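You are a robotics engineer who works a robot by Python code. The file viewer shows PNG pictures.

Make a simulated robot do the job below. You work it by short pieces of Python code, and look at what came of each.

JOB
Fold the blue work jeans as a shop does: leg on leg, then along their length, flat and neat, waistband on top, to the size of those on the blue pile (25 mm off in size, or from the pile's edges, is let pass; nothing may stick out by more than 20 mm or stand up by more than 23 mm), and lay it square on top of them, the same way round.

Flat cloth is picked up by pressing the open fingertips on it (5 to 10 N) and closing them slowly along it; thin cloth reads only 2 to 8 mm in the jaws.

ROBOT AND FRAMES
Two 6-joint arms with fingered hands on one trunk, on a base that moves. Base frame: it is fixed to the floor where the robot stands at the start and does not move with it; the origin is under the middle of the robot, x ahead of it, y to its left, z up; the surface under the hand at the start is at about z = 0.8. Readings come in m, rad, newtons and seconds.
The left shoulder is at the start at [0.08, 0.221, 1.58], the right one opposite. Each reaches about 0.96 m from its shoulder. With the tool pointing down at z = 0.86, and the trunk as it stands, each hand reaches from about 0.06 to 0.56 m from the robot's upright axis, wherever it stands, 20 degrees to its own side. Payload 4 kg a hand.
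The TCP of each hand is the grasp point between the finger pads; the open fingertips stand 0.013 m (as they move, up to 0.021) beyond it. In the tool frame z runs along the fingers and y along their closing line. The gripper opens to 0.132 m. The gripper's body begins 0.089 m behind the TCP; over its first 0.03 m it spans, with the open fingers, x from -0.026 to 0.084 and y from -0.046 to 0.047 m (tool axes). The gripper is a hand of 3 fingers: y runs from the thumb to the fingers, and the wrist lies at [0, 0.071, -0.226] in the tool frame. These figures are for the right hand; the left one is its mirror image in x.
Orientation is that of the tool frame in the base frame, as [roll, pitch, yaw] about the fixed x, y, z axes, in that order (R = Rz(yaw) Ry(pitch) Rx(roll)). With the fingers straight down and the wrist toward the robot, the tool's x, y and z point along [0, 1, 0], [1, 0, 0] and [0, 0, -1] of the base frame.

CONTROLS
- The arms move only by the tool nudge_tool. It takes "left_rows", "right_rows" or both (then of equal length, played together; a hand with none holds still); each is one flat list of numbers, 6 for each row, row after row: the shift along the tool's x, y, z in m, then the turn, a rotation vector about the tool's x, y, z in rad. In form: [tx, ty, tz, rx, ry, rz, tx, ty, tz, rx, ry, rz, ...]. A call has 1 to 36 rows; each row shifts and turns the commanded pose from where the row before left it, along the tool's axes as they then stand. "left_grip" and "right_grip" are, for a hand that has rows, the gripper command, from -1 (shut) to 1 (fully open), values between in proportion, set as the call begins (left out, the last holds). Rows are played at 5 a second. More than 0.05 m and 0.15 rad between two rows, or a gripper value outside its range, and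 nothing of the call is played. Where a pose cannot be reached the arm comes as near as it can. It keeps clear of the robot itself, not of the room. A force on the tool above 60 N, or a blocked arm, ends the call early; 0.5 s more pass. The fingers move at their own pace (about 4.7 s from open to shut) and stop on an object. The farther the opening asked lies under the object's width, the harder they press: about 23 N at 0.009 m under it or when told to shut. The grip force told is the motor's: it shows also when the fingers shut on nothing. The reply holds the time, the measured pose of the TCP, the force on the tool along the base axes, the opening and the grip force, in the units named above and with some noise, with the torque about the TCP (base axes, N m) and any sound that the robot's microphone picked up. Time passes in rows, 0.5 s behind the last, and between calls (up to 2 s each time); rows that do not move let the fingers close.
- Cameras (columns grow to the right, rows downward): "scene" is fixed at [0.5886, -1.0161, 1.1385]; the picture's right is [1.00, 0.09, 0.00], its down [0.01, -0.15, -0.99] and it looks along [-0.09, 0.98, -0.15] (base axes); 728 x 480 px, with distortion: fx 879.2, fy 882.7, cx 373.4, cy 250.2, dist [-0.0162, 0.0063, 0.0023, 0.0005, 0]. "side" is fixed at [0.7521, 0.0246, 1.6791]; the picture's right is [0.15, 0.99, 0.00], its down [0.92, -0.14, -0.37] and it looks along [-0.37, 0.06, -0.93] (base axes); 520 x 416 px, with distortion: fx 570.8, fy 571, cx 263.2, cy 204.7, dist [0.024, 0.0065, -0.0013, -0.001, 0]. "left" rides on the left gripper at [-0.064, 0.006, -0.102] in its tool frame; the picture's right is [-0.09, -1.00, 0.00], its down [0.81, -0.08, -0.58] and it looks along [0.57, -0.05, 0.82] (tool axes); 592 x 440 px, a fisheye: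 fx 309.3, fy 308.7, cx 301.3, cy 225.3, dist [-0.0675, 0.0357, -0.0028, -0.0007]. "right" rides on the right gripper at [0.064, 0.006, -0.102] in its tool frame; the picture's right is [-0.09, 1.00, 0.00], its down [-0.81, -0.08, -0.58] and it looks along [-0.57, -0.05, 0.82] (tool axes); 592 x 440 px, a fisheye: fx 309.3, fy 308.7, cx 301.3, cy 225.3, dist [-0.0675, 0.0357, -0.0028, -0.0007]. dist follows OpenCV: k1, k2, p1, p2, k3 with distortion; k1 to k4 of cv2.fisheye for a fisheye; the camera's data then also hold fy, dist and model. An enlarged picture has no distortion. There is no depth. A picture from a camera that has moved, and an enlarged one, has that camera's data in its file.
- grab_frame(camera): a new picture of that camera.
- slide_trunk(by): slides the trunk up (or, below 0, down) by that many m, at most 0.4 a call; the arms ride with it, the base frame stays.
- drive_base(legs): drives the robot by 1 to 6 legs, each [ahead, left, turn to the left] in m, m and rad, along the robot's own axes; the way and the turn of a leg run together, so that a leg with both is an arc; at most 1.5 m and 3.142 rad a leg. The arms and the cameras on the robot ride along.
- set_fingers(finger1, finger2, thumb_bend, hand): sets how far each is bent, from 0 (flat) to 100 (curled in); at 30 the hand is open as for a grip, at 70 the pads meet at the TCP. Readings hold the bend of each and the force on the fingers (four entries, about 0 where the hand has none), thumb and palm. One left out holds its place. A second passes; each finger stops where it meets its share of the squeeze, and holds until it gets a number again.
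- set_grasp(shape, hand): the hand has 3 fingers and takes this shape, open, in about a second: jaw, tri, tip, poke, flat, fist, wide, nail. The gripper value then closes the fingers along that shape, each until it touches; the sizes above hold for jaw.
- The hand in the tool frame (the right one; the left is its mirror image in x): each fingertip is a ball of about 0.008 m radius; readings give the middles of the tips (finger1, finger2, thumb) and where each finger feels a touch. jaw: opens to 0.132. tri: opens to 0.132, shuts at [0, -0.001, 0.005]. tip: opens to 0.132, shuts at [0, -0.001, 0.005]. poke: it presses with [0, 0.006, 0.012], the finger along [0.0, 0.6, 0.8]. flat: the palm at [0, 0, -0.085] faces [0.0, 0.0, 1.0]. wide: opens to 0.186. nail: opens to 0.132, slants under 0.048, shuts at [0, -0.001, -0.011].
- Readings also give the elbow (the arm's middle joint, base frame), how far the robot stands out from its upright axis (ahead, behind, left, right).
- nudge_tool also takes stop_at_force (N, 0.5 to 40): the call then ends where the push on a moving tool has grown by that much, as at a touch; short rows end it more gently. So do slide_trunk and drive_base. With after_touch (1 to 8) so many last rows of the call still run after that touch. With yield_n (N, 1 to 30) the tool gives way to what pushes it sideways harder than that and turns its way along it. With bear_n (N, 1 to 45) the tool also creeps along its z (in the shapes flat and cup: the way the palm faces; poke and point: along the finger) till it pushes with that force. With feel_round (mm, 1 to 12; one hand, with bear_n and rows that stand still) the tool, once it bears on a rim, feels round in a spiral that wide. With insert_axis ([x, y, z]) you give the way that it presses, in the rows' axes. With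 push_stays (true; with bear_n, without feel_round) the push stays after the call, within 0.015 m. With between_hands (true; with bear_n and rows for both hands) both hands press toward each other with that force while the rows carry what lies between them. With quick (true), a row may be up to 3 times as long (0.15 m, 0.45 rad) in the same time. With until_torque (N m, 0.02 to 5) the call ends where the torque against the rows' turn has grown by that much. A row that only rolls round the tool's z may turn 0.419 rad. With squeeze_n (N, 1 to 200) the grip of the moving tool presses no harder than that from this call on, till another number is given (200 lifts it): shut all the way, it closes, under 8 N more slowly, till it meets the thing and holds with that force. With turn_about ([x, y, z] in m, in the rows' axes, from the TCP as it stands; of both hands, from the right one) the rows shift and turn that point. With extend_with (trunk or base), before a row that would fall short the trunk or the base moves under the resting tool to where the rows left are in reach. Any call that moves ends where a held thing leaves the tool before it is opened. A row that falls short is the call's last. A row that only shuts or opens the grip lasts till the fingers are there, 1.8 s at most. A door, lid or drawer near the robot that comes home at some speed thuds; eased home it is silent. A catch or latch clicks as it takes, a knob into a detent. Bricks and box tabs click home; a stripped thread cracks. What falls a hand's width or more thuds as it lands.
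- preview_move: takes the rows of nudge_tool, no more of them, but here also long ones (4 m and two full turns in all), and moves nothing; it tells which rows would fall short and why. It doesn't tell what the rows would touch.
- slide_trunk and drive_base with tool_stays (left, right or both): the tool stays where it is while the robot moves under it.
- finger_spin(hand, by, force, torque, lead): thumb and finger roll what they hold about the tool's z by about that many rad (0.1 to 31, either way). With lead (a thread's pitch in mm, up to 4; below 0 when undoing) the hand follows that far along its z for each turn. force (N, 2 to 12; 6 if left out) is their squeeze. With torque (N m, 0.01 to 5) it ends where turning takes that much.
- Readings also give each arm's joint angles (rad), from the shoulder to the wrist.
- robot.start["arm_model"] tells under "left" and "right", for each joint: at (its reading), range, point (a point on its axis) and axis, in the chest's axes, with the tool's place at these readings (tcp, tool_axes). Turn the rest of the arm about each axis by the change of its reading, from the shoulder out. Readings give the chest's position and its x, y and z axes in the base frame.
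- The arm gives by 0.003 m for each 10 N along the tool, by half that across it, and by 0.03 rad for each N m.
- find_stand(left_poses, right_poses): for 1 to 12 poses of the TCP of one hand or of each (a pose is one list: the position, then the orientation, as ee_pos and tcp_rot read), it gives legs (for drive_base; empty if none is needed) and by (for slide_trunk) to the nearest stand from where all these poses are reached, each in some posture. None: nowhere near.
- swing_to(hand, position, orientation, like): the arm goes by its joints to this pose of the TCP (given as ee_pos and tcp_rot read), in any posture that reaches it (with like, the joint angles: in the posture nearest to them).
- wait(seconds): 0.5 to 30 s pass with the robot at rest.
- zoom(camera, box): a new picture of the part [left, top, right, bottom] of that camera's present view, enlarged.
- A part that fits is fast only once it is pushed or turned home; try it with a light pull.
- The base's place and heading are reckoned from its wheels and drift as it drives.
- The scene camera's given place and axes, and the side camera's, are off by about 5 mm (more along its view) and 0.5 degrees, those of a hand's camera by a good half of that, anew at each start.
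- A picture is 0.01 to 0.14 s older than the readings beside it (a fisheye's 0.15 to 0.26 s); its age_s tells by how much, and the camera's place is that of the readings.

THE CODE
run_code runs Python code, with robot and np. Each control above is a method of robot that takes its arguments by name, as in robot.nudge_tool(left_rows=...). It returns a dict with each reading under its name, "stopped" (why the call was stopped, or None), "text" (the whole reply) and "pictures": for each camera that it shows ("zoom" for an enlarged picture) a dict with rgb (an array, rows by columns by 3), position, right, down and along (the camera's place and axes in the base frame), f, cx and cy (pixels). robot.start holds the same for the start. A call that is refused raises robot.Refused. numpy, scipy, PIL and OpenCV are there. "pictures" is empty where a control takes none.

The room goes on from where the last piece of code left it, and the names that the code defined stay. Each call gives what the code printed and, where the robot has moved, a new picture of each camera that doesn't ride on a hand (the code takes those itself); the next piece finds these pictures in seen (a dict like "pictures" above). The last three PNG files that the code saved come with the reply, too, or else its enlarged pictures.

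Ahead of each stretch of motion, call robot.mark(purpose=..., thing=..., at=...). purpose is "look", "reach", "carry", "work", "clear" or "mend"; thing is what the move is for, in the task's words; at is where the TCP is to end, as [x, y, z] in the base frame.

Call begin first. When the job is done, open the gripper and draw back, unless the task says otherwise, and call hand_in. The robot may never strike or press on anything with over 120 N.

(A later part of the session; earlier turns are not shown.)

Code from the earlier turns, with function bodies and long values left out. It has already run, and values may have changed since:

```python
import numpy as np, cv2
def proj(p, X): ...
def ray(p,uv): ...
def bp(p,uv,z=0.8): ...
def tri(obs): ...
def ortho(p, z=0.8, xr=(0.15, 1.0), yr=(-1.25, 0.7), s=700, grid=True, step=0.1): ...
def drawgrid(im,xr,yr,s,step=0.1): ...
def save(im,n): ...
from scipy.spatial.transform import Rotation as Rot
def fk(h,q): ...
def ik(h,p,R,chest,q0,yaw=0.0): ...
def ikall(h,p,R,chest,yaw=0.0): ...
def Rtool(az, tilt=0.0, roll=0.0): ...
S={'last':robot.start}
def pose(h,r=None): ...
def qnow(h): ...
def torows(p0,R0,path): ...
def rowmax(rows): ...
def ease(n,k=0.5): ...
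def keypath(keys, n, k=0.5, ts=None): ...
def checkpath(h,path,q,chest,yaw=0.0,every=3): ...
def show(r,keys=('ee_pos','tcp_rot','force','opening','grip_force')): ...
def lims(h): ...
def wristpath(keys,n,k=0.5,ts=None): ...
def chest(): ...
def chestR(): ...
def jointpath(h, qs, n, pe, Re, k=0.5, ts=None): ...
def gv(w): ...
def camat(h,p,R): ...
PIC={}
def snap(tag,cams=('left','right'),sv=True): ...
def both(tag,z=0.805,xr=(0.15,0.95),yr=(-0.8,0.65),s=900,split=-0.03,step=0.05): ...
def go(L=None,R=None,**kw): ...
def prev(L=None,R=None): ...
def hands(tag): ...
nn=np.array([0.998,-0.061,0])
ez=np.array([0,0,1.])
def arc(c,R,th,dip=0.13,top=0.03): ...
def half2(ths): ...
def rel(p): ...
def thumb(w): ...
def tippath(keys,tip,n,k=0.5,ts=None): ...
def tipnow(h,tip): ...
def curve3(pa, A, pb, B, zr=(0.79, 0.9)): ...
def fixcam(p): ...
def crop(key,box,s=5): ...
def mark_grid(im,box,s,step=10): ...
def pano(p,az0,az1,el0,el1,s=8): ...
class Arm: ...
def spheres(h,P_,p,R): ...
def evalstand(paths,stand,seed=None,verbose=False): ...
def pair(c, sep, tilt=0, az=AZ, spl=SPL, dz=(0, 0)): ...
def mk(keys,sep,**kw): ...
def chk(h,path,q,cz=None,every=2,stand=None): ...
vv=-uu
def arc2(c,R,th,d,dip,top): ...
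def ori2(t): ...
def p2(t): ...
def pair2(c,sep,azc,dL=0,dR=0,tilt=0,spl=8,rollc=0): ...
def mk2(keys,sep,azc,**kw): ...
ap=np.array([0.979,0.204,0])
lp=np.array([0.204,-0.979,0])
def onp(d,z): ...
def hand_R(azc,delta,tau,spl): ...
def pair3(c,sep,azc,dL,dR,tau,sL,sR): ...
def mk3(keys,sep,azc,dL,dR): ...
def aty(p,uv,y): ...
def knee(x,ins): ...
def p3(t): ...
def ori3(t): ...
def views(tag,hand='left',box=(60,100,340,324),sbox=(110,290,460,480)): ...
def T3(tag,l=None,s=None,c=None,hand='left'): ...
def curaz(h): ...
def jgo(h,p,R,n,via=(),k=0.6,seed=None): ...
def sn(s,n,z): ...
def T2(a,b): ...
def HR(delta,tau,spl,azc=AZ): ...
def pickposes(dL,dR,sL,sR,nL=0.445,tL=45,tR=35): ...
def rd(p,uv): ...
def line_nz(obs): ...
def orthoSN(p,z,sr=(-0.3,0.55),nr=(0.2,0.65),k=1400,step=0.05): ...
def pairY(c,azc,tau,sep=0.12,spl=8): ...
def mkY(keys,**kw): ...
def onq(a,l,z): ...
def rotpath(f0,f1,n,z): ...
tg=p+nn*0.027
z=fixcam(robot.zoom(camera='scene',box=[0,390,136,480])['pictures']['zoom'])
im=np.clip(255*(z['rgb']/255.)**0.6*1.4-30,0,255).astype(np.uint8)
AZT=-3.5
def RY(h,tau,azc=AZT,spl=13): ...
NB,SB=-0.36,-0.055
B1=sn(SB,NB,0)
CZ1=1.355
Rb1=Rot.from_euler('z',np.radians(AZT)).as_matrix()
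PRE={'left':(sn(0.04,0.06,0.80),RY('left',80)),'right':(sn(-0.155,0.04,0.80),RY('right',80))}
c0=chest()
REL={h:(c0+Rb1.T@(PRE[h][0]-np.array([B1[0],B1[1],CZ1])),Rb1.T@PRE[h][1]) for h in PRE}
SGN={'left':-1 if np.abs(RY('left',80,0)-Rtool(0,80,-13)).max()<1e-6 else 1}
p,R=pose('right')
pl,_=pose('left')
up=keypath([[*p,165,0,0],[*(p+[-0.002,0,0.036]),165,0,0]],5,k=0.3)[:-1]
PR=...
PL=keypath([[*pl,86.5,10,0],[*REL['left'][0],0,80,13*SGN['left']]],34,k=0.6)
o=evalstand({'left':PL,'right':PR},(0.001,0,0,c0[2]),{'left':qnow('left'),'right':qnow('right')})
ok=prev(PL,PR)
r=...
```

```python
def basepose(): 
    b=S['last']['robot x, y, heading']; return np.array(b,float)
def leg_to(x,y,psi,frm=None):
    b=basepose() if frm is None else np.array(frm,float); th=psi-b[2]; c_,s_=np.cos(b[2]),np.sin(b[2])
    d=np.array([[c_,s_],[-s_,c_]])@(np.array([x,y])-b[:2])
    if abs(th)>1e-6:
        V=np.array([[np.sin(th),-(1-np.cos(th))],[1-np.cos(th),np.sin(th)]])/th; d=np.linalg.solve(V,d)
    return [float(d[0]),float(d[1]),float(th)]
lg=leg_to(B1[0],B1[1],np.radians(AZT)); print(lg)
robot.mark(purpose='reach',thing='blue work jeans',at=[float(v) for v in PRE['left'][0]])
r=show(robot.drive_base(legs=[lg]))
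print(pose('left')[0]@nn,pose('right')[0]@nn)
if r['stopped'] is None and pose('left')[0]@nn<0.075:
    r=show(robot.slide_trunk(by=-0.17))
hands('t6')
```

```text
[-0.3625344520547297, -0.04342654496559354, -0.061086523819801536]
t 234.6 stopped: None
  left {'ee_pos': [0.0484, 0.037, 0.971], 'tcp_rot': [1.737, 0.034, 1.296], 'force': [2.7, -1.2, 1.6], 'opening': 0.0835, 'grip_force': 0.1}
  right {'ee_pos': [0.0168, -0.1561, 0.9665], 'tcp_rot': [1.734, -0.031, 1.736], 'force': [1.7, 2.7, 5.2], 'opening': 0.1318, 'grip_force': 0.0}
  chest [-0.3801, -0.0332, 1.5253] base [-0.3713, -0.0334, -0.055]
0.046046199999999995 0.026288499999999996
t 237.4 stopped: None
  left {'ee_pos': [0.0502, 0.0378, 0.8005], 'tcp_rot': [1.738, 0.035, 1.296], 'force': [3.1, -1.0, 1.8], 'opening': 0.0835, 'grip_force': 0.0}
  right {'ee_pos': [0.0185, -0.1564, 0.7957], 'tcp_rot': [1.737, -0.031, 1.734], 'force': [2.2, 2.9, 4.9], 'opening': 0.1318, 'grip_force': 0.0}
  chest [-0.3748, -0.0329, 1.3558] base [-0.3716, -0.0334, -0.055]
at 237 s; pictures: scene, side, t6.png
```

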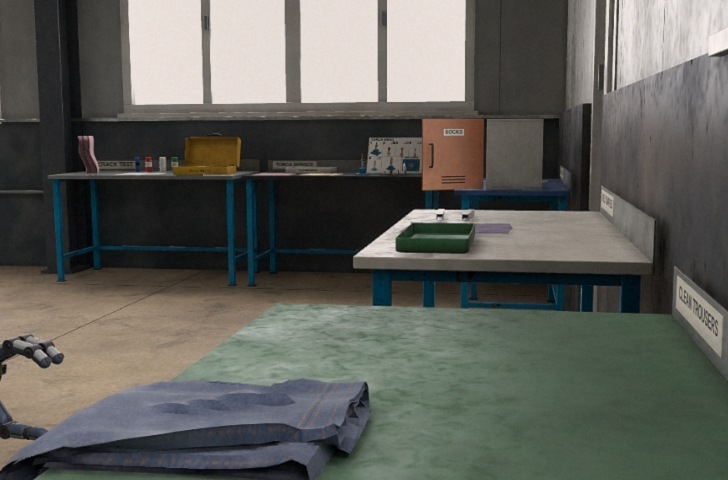

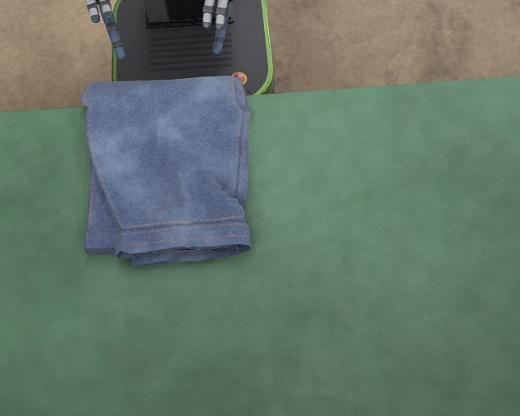

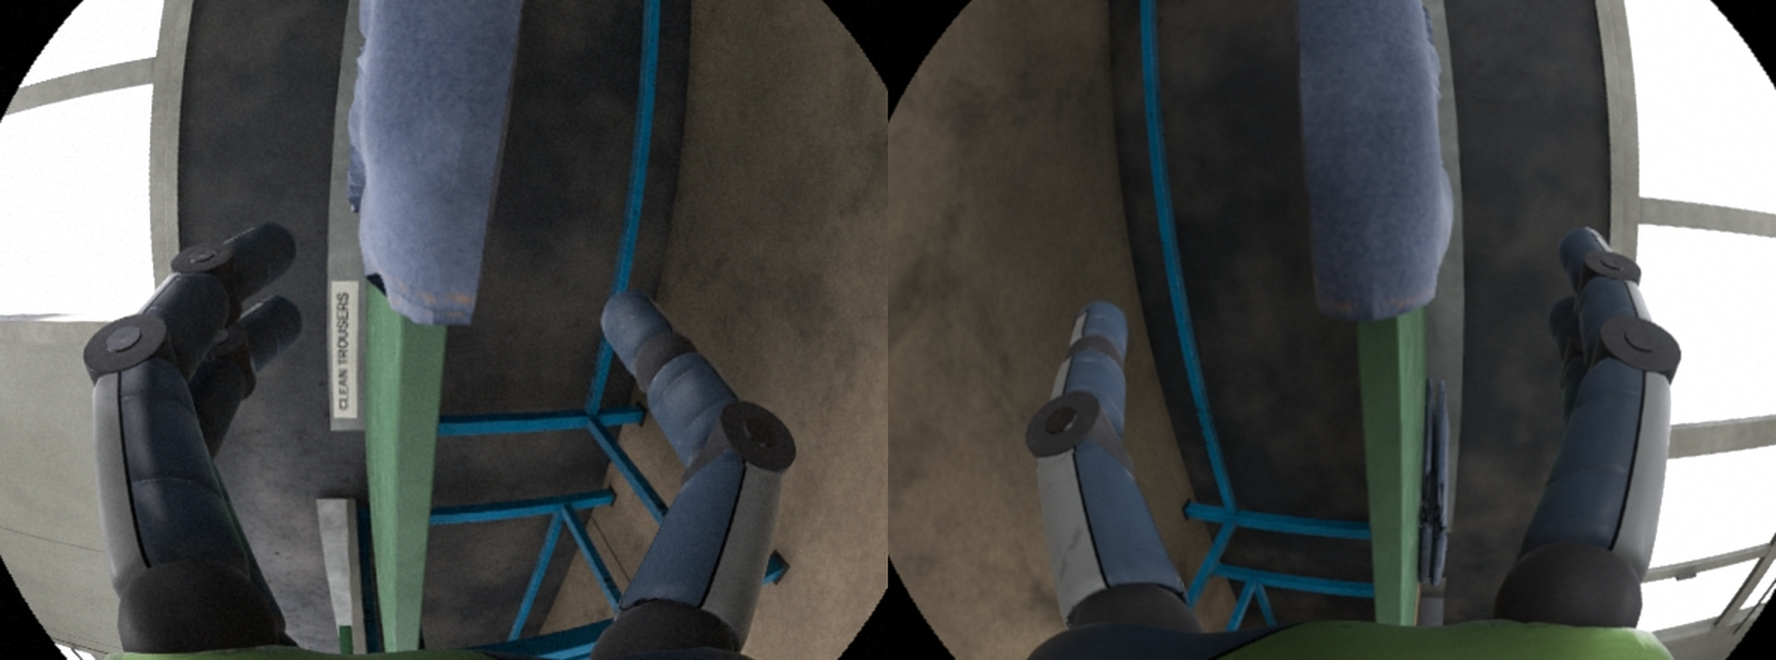

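```python
def tipsW(h):
    p,R=pose(h); return [p+R@np.array(t) for t in S['last'][h+'_fingertips']]
sz=robot.zoom(camera='side',box=[70,0,270,130])['pictures']['zoom']; im=cv2.resize(sz['rgb'],None,fx=2,fy=2,interpolation=cv2.INTER_CUBIC)
for h in ('left','right'):
    for t in tipsW(h):
        u=np.ravel((proj(sz,t)+0.5)*2-0.5); cv2.circle(im,tuple(int(v) for v in u),14,(255,0,0),1)
save(im,'a.png')
zr=robot.zoom(camera='right',box=[320,235,410,415])['pictures']['zoom']; PIC['t6','rz']=zr
im=cv2.resize(np.clip(255*(zr['rgb']/255.)**0.7,0,255).astype(np.uint8),None,fx=2,fy=2,interpolation=cv2.INTER_CUBIC)
for z_ in (0.8015,0.8215,0.8415,0.8615):
    P_=np.array([a_*ap+0.797*lp+z_*ez for a_ in np.linspace(0.271,0.642,9)]); U=(proj(zr,P_)+0.5)*2-0.5
    for u in U: cv2.circle(im,tuple(int(v) for v in u),2,(255,0,0),-1)
save(np.rot90(im,1).copy(),'b.png')
def on_n(p,uv,n0):
    d=np.ravel(ray(p,uv)); o=np.array(p['position']); return o+d*(n0-o@nn)/(d@nn)
L6,R6=PIC['t6','left'],PIC['t6','right']
f=lambda u,h:((np.array(u,float)-[888*(h=='r'),0])+0.5)/1.5-0.5
for nm,p_,u,h,n0 in [('roll bot L end',L6,(471,324),'l',0.145),('roll bot',L6,(497,170),'l',0.145),('roll bot',L6,(518,30),'l',0.145),('table top edge',L6,(402,340),'l',0.193),('table bottom edge',L6,(444,340),'l',0.193),
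    ('roll bot R end',R6,(1318,312),'r',0.145),('roll bot',R6,(1302,150),'r',0.145),('roll bot',R6,(1298,20),'r',0.145),('table top edge',R6,(1396,330),'r',0.191),('table bottom edge',R6,(1358,330),'r',0.191)]:
    X=on_n(p_,f(u,h),n0); print(nm,'s %.3f z %.3f'%(X@vv,X[2]))
sc=fixcam(robot.zoom(camera='scene',box=[0,320,240,480])['pictures']['zoom']); im=sc['rgb'].copy()
for t in tipsW('left'):
    u=np.ravel(proj(sc,t)); cv2.circle(im,tuple(int(v) for v in u),18,(255,0,0),1)
save(im,'c.png')
```

```text
roll bot L end s 0.081 z 0.768
roll bot s 0.004 z 0.764
roll bot s -0.067 z 0.760
table top edge s 0.111 z 0.796
table bottom edge s 0.110 z 0.771
roll bot R end s -0.195 z 0.758
roll bot s -0.108 z 0.757
roll bot s -0.036 z 0.761
table top edge s -0.224 z 0.795
table bottom edge s -0.224 z 0.770
at 237 s; pictures: a.png, b.png, c.png
```

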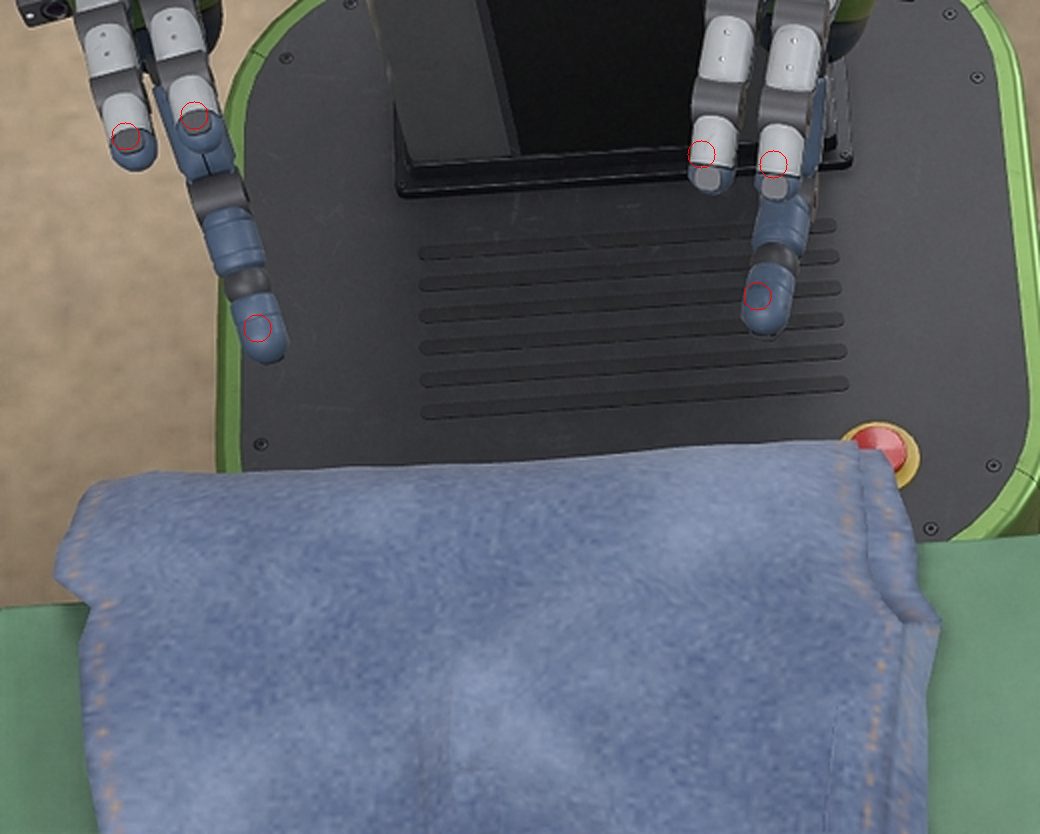

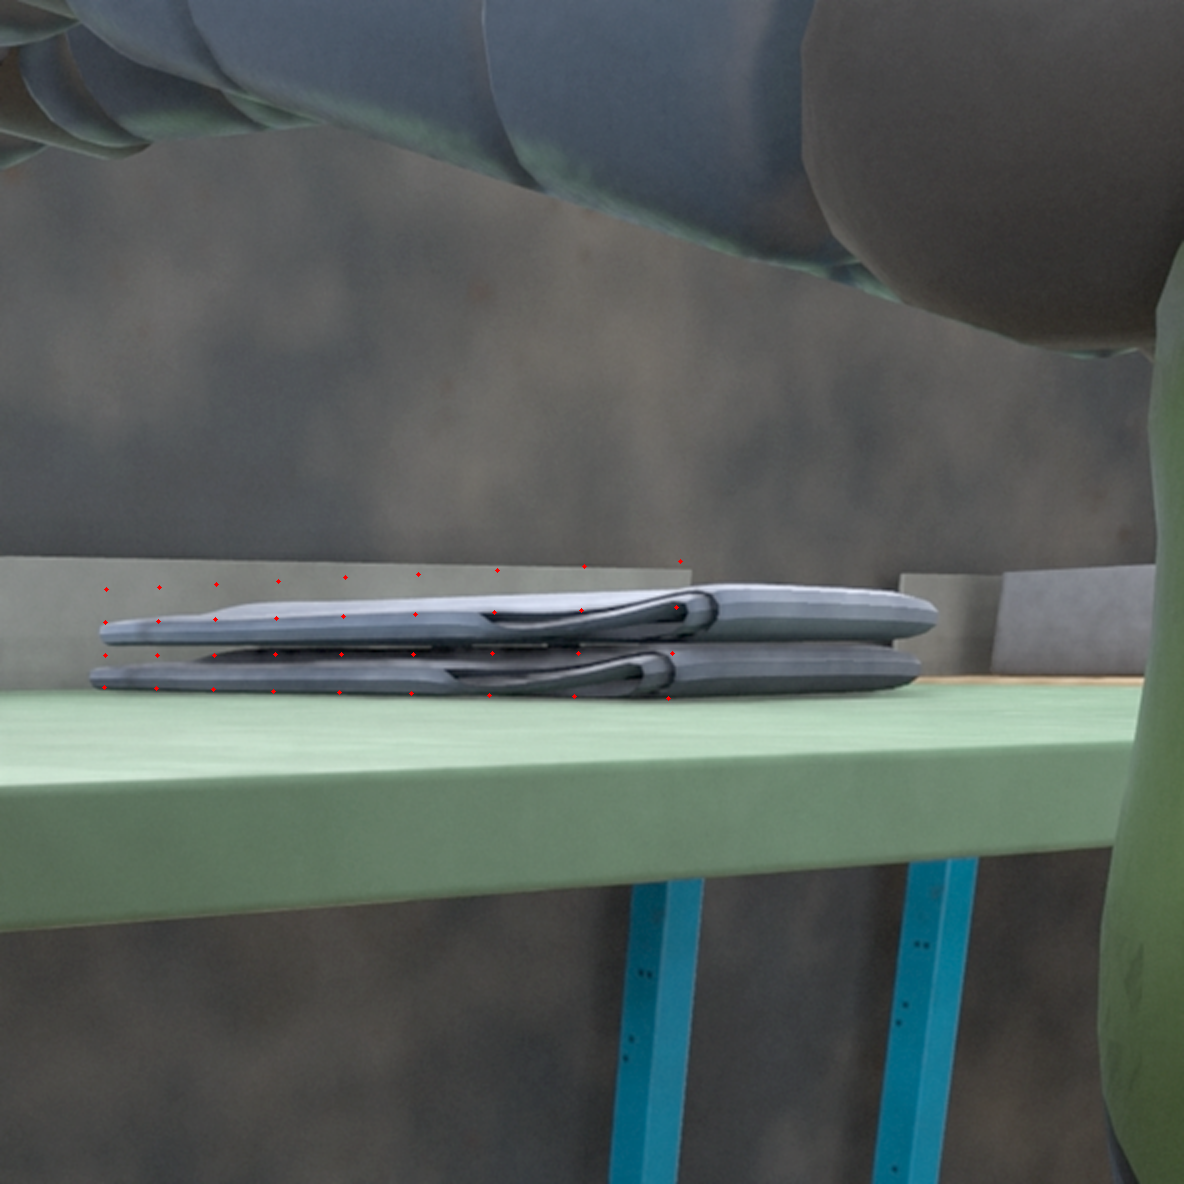

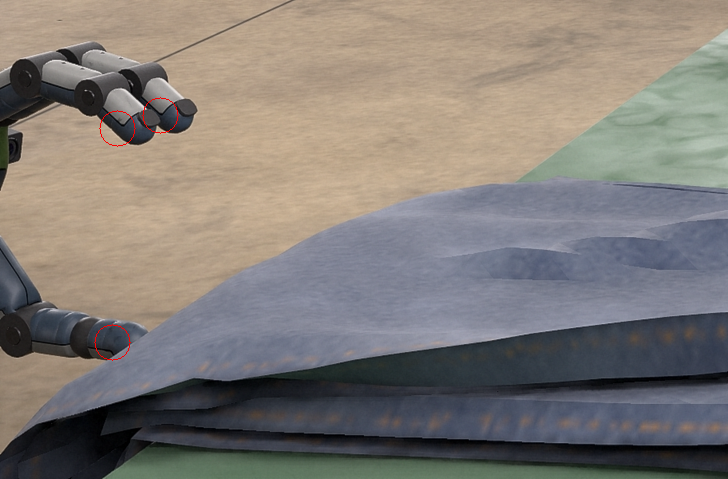

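```python
def TK(h,s_,n_,z_,tau,spl=13): return [*sn(s_,n_,z_),AZT,tau,spl*SGN[h]]
w=0.0835
t0_=tipnow('left',thumb(w)); print(t0_@vv,t0_@nn,t0_[2])
PL=tippath([[*t0_,-3.2,80,13*SGN['left']],TK('left',0.028,0.105,0.744,80),TK('left',0.021,0.148,0.745,80),TK('left',0.019,0.169,0.760,80)],thumb(w),10,k=0.4)
pr,_=pose('right')
PR=keypath([[*pr,-3.2,80,13*SGN['right']],TK('right',-0.137,0.045,0.80,80)],10)
o=evalstand({'left':PL,'right':PR},(*chest()[:2],-3.15,chest()[2]),{'left':qnow('left'),'right':qnow('right')}); print(o and o[:2])
if prev(PL,PR):
    robot.mark(purpose='reach',thing='blue work jeans',at=[float(v) for v in PL[-1][0]])
    r=show(go(PL,PR,right_grip=gv(0.085)))
    hands('t7')
    sc=fixcam(robot.zoom(camera='scene',box=[0,320,240,480])['pictures']['zoom']); save(sc['rgb'],'c.png')
```

```text
0.03990022593335296 0.04349974549295254 0.7497399502689824
(np.float64(0.5475149407458116), np.float64(0.0704531568548454))
L (10, np.float64(0.0166), np.float64(0.008))
R (10, np.float64(0.0032), np.float64(0.01))
every row is in reach
t 240.0 stopped: None
  left {'ee_pos': [0.1756, 0.0092, 0.8101], 'tcp_rot': [1.74, 0.035, 1.288], 'force': [2.7, -1.2, 1.4], 'opening': 0.0835, 'grip_force': 0.0}
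  right {'ee_pos': [0.0375, -0.1387, 0.7997], 'tcp_rot': [1.737, -0.04, 1.735], 'force': [2.4, 3.0, 5.2], 'opening': 0.0854, 'grip_force': 0.0}
  chest [-0.374, -0.0332, 1.3558] base [-0.3716, -0.0334, -0.055]
at 240 s; pictures: scene, side, t7.png, c.png
```

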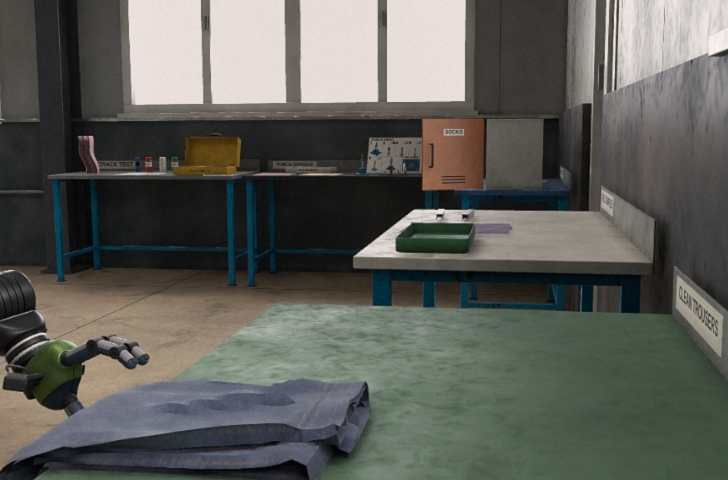

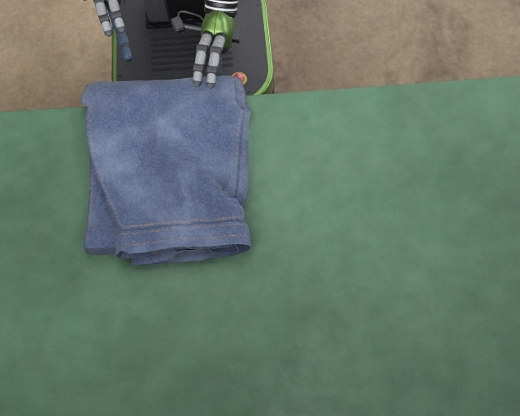

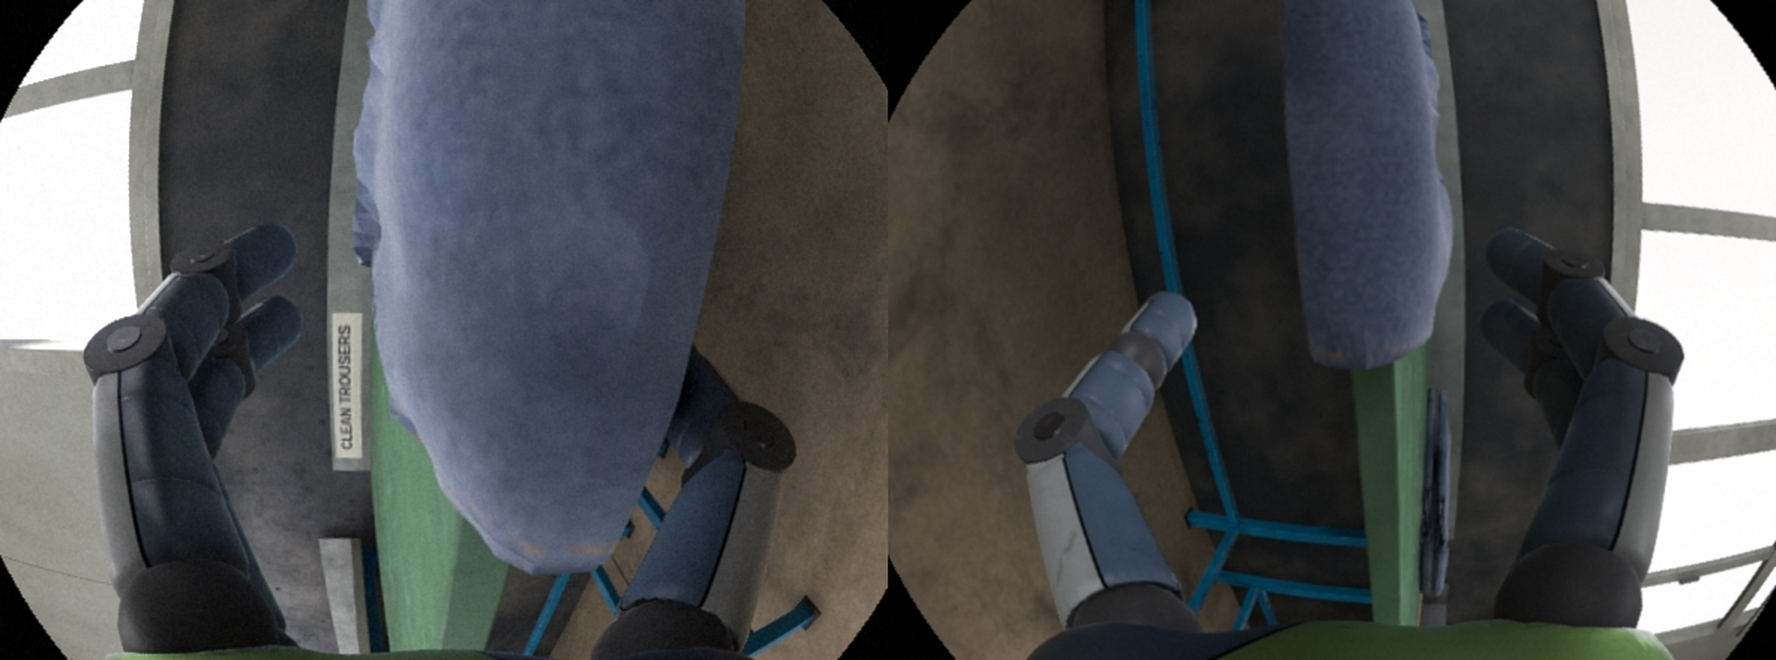

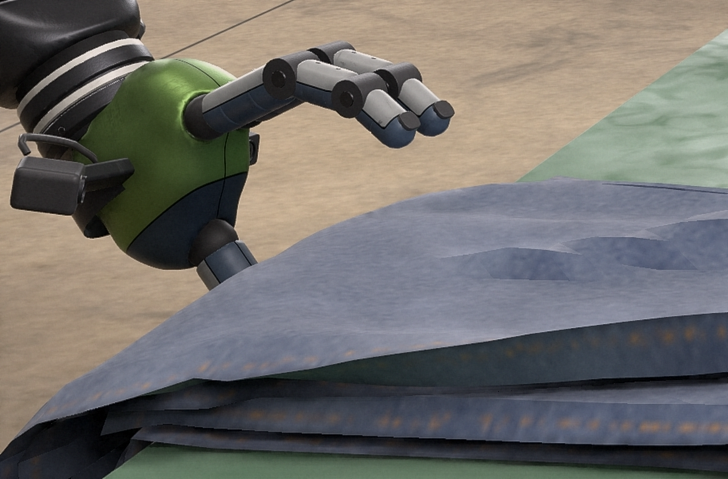

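```python
p,R=pose('left')
tg=sn(0.020,0.168,0.810)
PL=keypath([[*p,AZT,80,13*SGN['left']],[*tg,AZT,78,13*SGN['left']]],13,k=0.2)
robot.mark(purpose='reach',thing='blue work jeans',at=[float(v) for v in tg])
r=show(go(L=PL,left_grip=-1,squeeze_n=20))
hands('t8')
sc=fixcam(robot.zoom(camera='scene',box=[0,320,240,480])['pictures']['zoom']); save(sc['rgb'],'c.png')
```

```text
t 243.1 stopped: None
  left {'ee_pos': [0.1679, 0.0096, 0.8101], 'tcp_rot': [1.776, 0.049, 1.29], 'force': [1.7, -1.1, 1.5], 'opening': 0.0032, 'grip_force': 0.1}
  right {'ee_pos': [0.0373, -0.1385, 0.7999], 'tcp_rot': [1.737, -0.04, 1.735], 'force': [2.3, 2.9, 5.0], 'opening': 0.0854, 'grip_force': 0.1}
  chest [-0.3744, -0.0331, 1.3558] base [-0.3716, -0.0334, -0.055]
at 243 s; pictures: scene, side, t8.png, c.png
```

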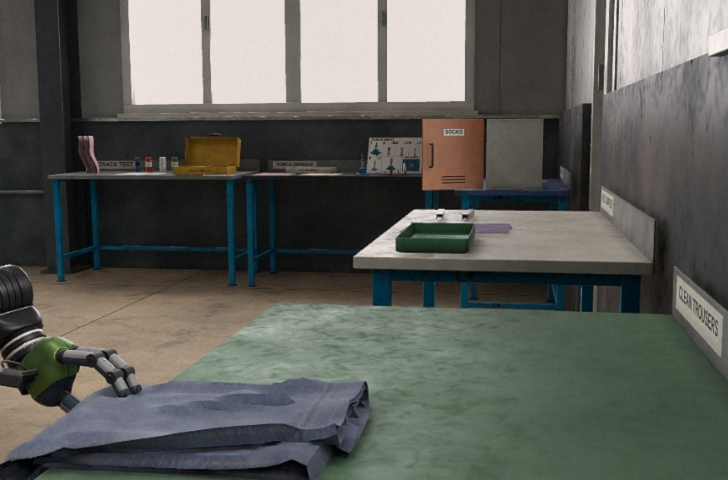

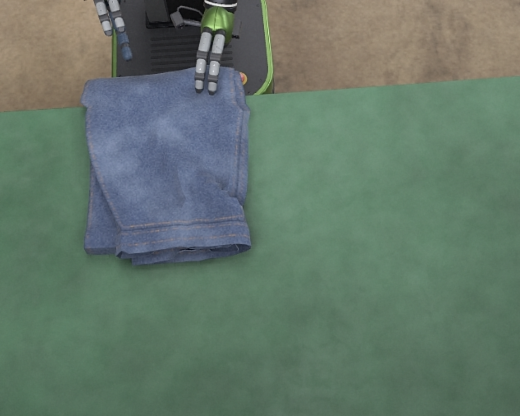

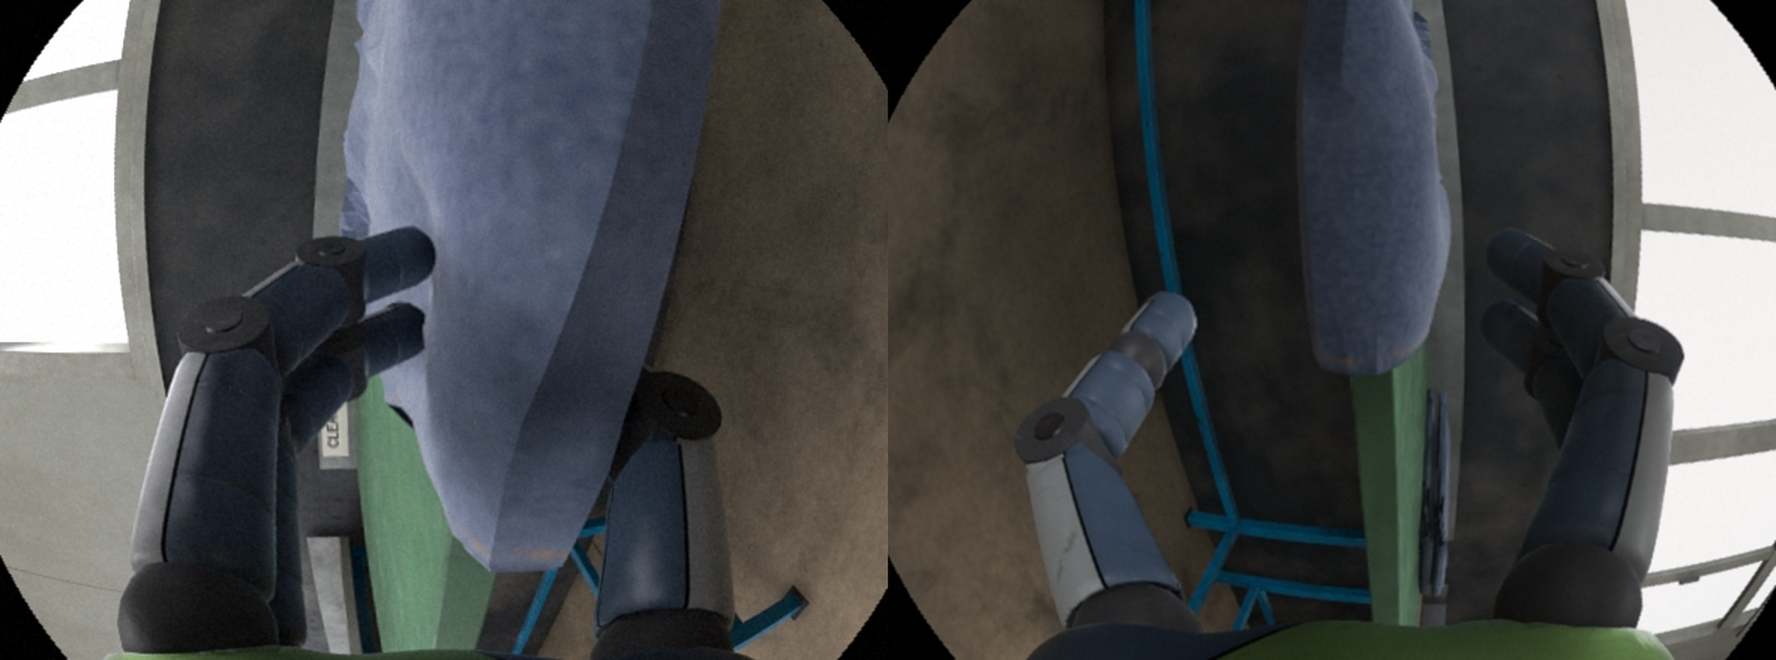

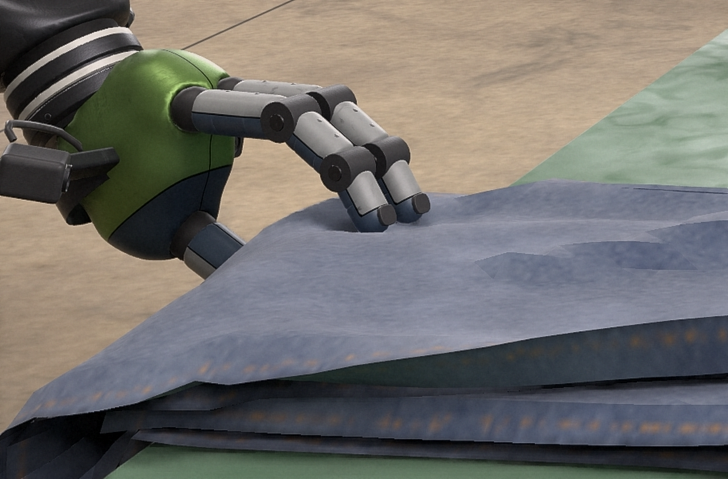

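```python
p,R=pose('left')
tg=sn(0.028,0.140,0.858)
PL=[(p,R)]*2+keypath([[*p,AZT,78,13*SGN['left']],[*sn(0.024,0.158,0.835),AZT,70,13*SGN['left']],[*tg,AZT,62,13*SGN['left']]],9,k=0.5)
robot.mark(purpose='carry',thing='blue work jeans',at=[float(v) for v in tg])
r=show(go(L=PL))
hands('t9')
sc=fixcam(robot.zoom(camera='scene',box=[0,320,240,480])['pictures']['zoom']); save(sc['rgb'],'c.png'); PIC['t9','cz']=sc
PIC['t9','sz']=robot.zoom(camera='side',box=[20,20,340,276])['pictures']['zoom']; save(cv2.resize(PIC['t9','sz']['rgb'],None,fx=2,fy=2,interpolation=cv2.INTER_CUBIC),'b.png')
```

```text
t 245.9 stopped: None
  left {'ee_pos': [0.1425, 0.0196, 0.8571], 'tcp_rot': [2.05, 0.11, 1.306], 'force': [3.7, -1.5, -0.6], 'opening': 0.0019, 'grip_force': 14.1}
  right {'ee_pos': [0.0377, -0.1386, 0.7997], 'tcp_rot': [1.737, -0.04, 1.737], 'force': [2.4, 2.9, 5.2], 'opening': 0.0854, 'grip_force': 0.1}
  chest [-0.3737, -0.0332, 1.3558] base [-0.3716, -0.0334, -0.055]
at 246 s; pictures: scene, side, t9.png, c.png, b.png
```

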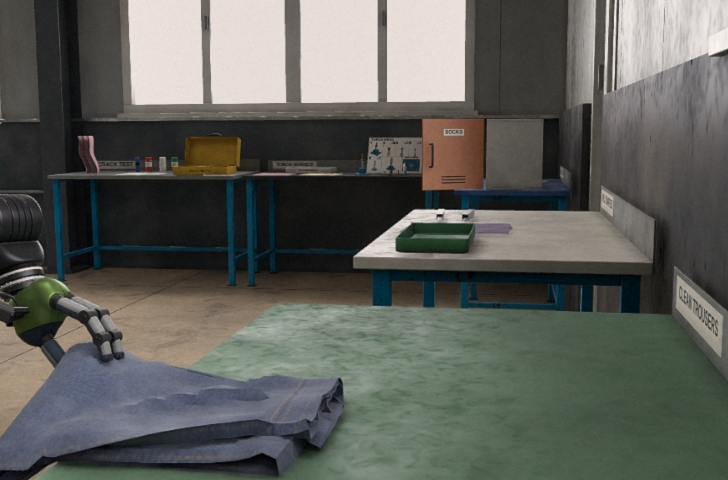

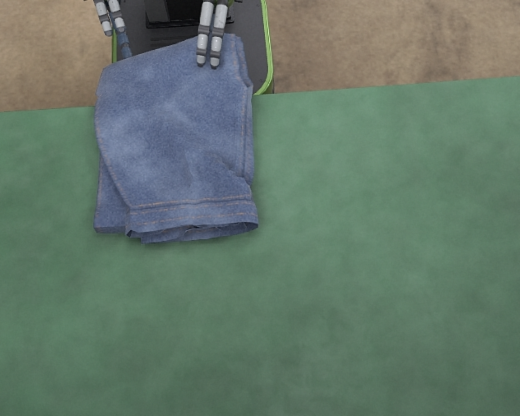

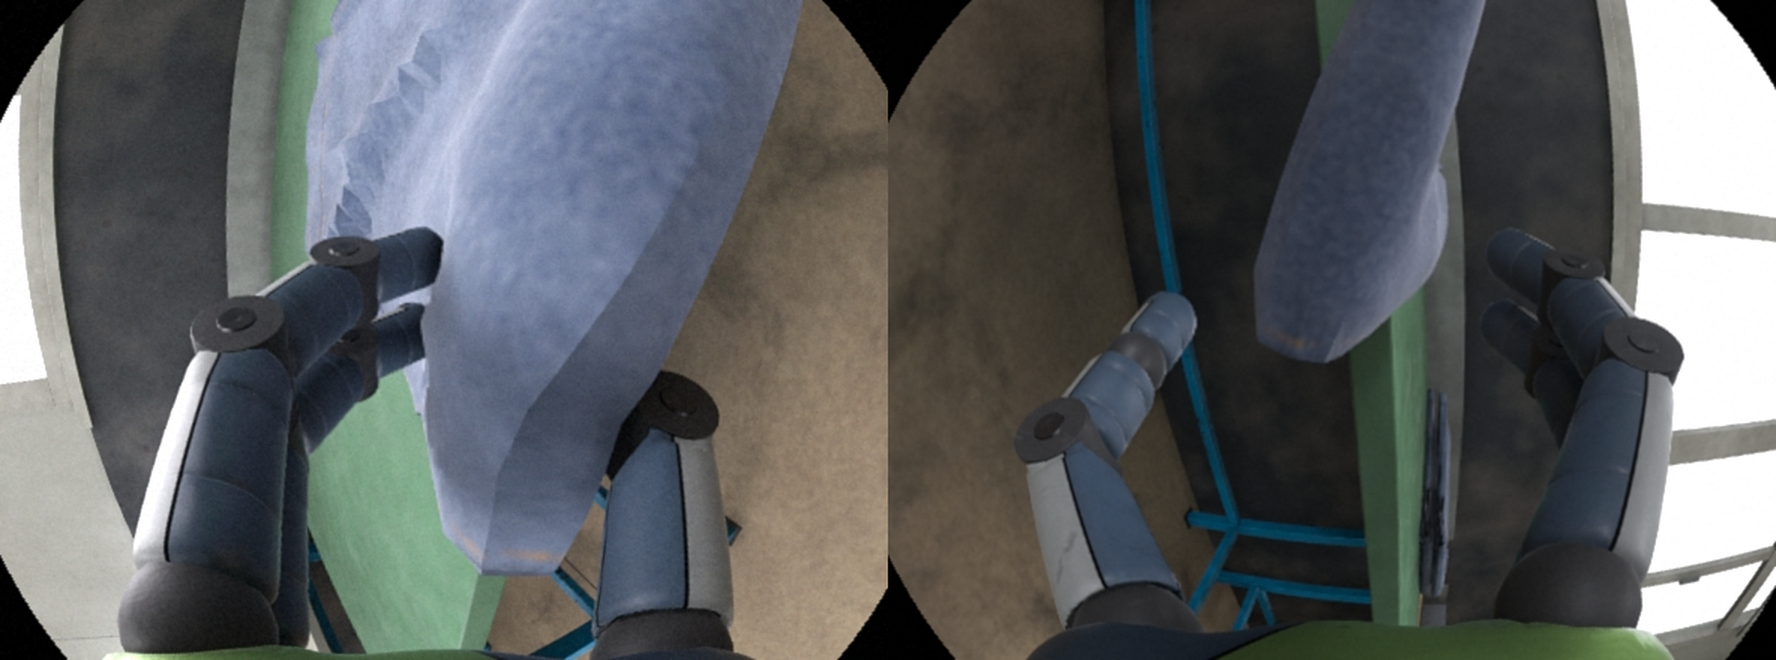

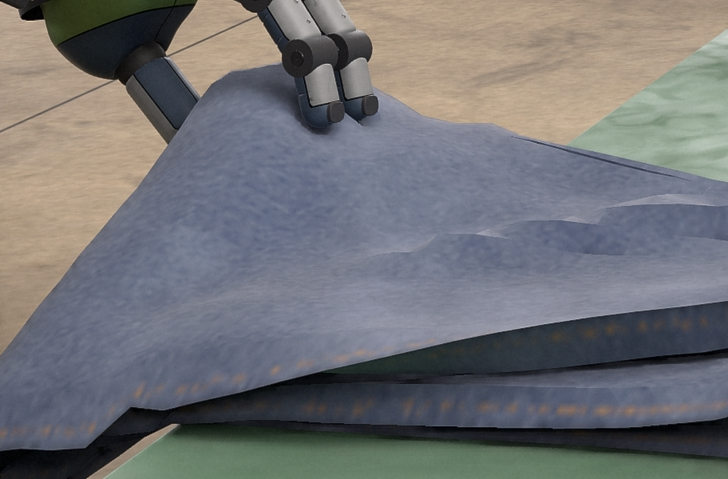

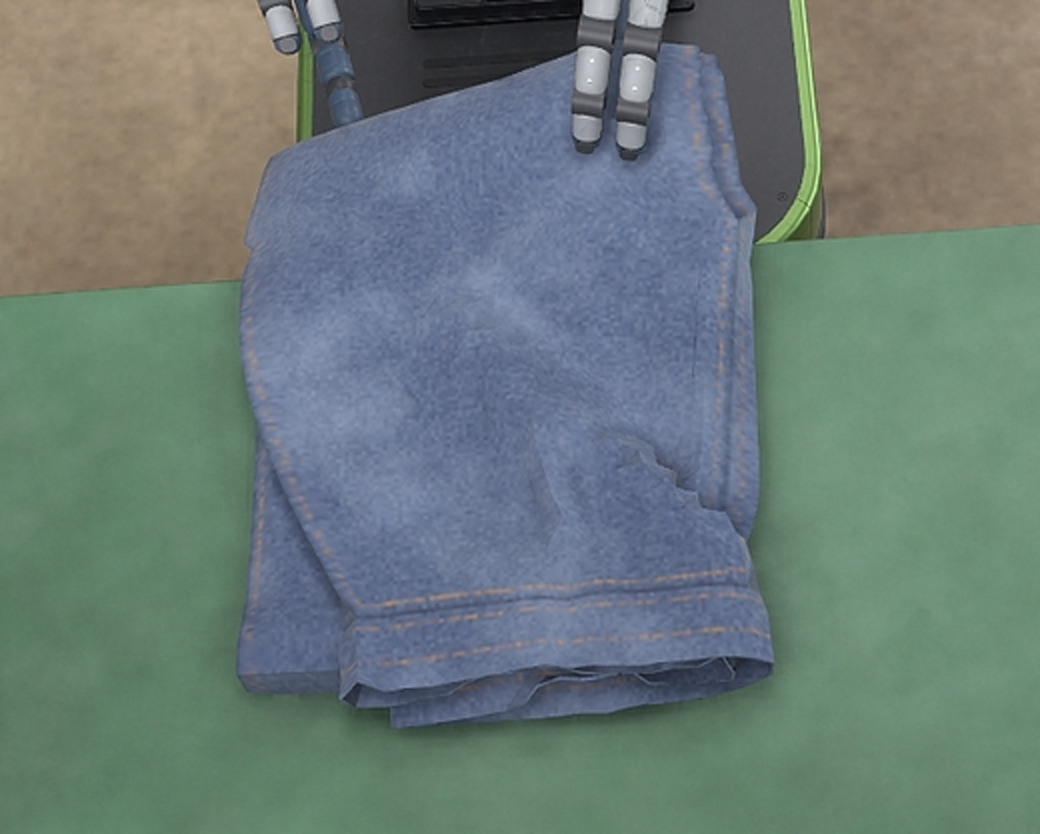

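```python
R9=PIC['t9','right']; L9=PIC['t9','left']
# right end corners of the roll
for nm,a,b in [('corner top',(1325,361),(272,156)),]:
    X,e=tri([(R9,f(a,'r')),(PIC['t9','sz'],(np.array(b)+0.5)/2-0.5)]); print(nm,'s %.3f n %.3f z %.3f'%(X@vv,X@nn,X[2]),e)
for n0 in (0.09,0.105,0.12):
    print(n0,[('%.3f %.3f'%(X@vv,X[2])) for X in [on_n(R9,f(u,'r'),n0) for u in [(1258,345),(1254,275),(1275,190),(1315,90),(1352,5)]]])
    print('  top',[('%.3f %.3f'%(X@vv,X[2])) for X in [on_n(R9,f(u,'r'),n0) for u in [(1325,361),(1370,300),(1420,210),(1455,100),(1482,5)]]])
for z0 in (0.78,0.80,0.82):
    print(z0,[('%.3f %.3f'%(X@vv,X@nn)) for X in [np.ravel(bp(PIC['t9','sz'],(np.array(u)+0.5)/2-0.5,z0)) for u in [(272,156),(360,120),(420,100),(500,75),(575,50)]]])
z=fixcam(robot.zoom(camera='scene',box=[0,390,136,480])['pictures']['zoom'])
im=np.clip(255*(z['rgb']/255.)**0.5*1.6-60,0,255).astype(np.uint8)
save(cv2.resize(im,None,fx=1.6,fy=1.6,interpolation=cv2.INTER_CUBIC),'a.png')
```

```text
corner top s -0.171 n 0.093 z 0.781 [0.0012106274916301777, 0.001210627491630216]
0.09 ['-0.164 0.756', '-0.135 0.759', '-0.105 0.771', '-0.071 0.788', '-0.040 0.804']
  top ['-0.170 0.782', '-0.147 0.801', '-0.115 0.820', '-0.078 0.834', '-0.043 0.847']
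0.105 ['-0.170 0.749', '-0.139 0.752', '-0.106 0.765', '-0.068 0.785', '-0.034 0.802']
  top ['-0.177 0.778', '-0.151 0.799', '-0.117 0.820', '-0.076 0.835', '-0.037 0.850']
0.12 ['-0.176 0.742', '-0.143 0.746', '-0.106 0.760', '-0.066 0.781', '-0.029 0.800']
  top ['-0.185 0.774', '-0.156 0.796', '-0.119 0.819', '-0.074 0.836', '-0.032 0.852']
0.78 ['-0.170 0.093', '-0.119 0.073', '-0.084 0.062', '-0.038 0.048', '0.007 0.034']
0.8 ['-0.164 0.108', '-0.115 0.088', '-0.081 0.077', '-0.035 0.064', '0.008 0.050']
0.82 ['-0.159 0.122', '-0.111 0.103', '-0.078 0.092', '-0.033 0.079', '0.010 0.066']
at 246 s; pictures: a.png
```

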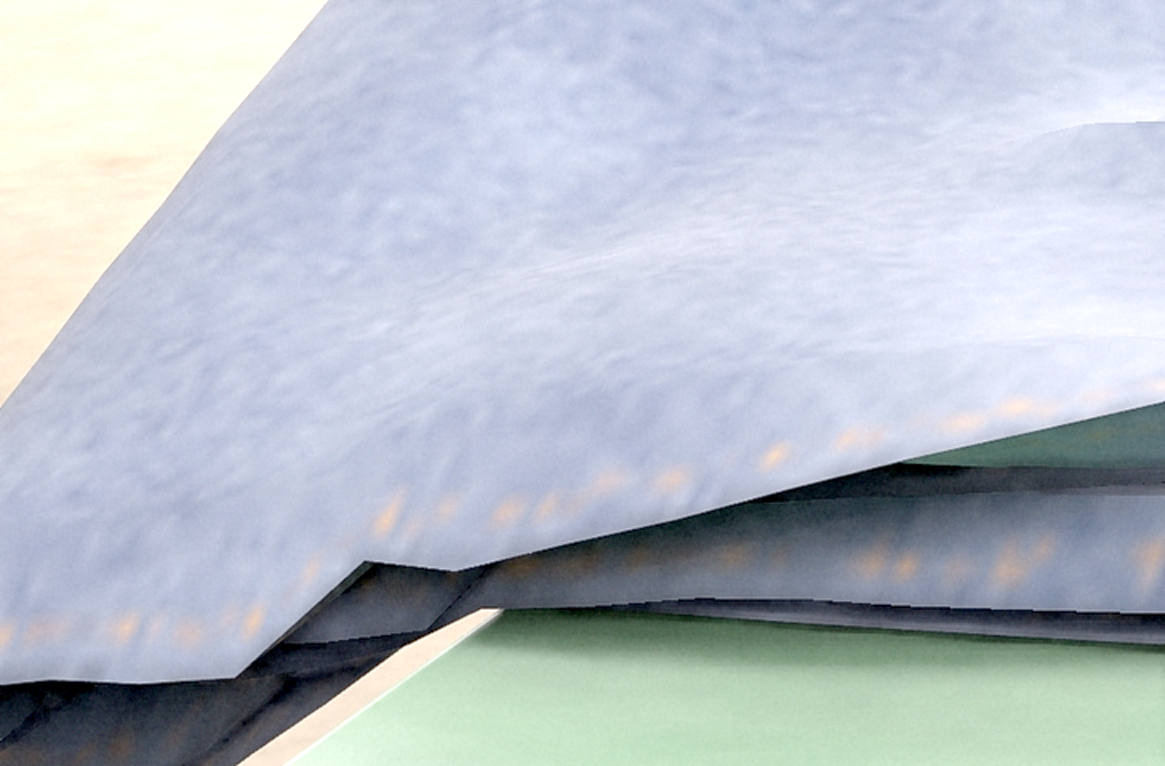

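```python
pr,_=pose('right')
PR=keypath([[*pr,AZT,80,13*SGN['right']],TK('right',-0.120,0.075,0.786,87),TK('right',-0.106,0.125,0.785,88),TK('right',-0.099,0.157,0.788,88)],11,k=0.4)
PLh=[pose('left')]*len(PR)
o=evalstand({'left':PLh,'right':PR},(*chest()[:2],-3.15,chest()[2]),{'left':qnow('left'),'right':qnow('right')}); print(o and o[:2]); print(o[2][-1])
if prev(None,PR):
    robot.mark(purpose='reach',thing='blue work jeans',at=[float(v) for v in PR[-1][0]])
    r=show(go(R=PR,right_grip=gv(0.112)))
    hands('u0')
    sc=fixcam(robot.zoom(camera='scene',box=[0,320,240,480])['pictures']['zoom']); save(sc['rgb'],'c.png')
    PIC['u0','sz']=robot.zoom(camera='side',box=[20,20,340,276])['pictures']['zoom']; save(cv2.resize(PIC['u0','sz']['rgb'],None,fx=2,fy=2,interpolation=cv2.INTER_CUBIC),'b.png')
```

```text
(np.float64(0.5332289052526269), np.float64(0.06784149608762433))
{'left': array([-0.303, -0.238,  2.032,  0.068, -1.396,  0.117]), 'right': array([-0.492, -0.253,  1.584, -0.381, -0.545,  0.52 ])}
R (11, np.float64(0.0143), np.float64(0.037))
every row is in reach
t 248.8 stopped: None
  left {'ee_pos': [0.1427, 0.0196, 0.8569], 'tcp_rot': [2.05, 0.111, 1.305], 'force': [3.2, -1.2, -0.1], 'opening': 0.0019, 'grip_force': 19.8}
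  right {'ee_pos': [0.1516, -0.1095, 0.7876], 'tcp_rot': [1.608, -0.008, 1.733], 'force': [1.2, 3.8, 5.2], 'opening': 0.1133, 'grip_force': 0.0}
  chest [-0.3731, -0.033, 1.3558] base [-0.3716, -0.0334, -0.055]
at 249 s; pictures: scene, side, u0.png, c.png, b.png
```

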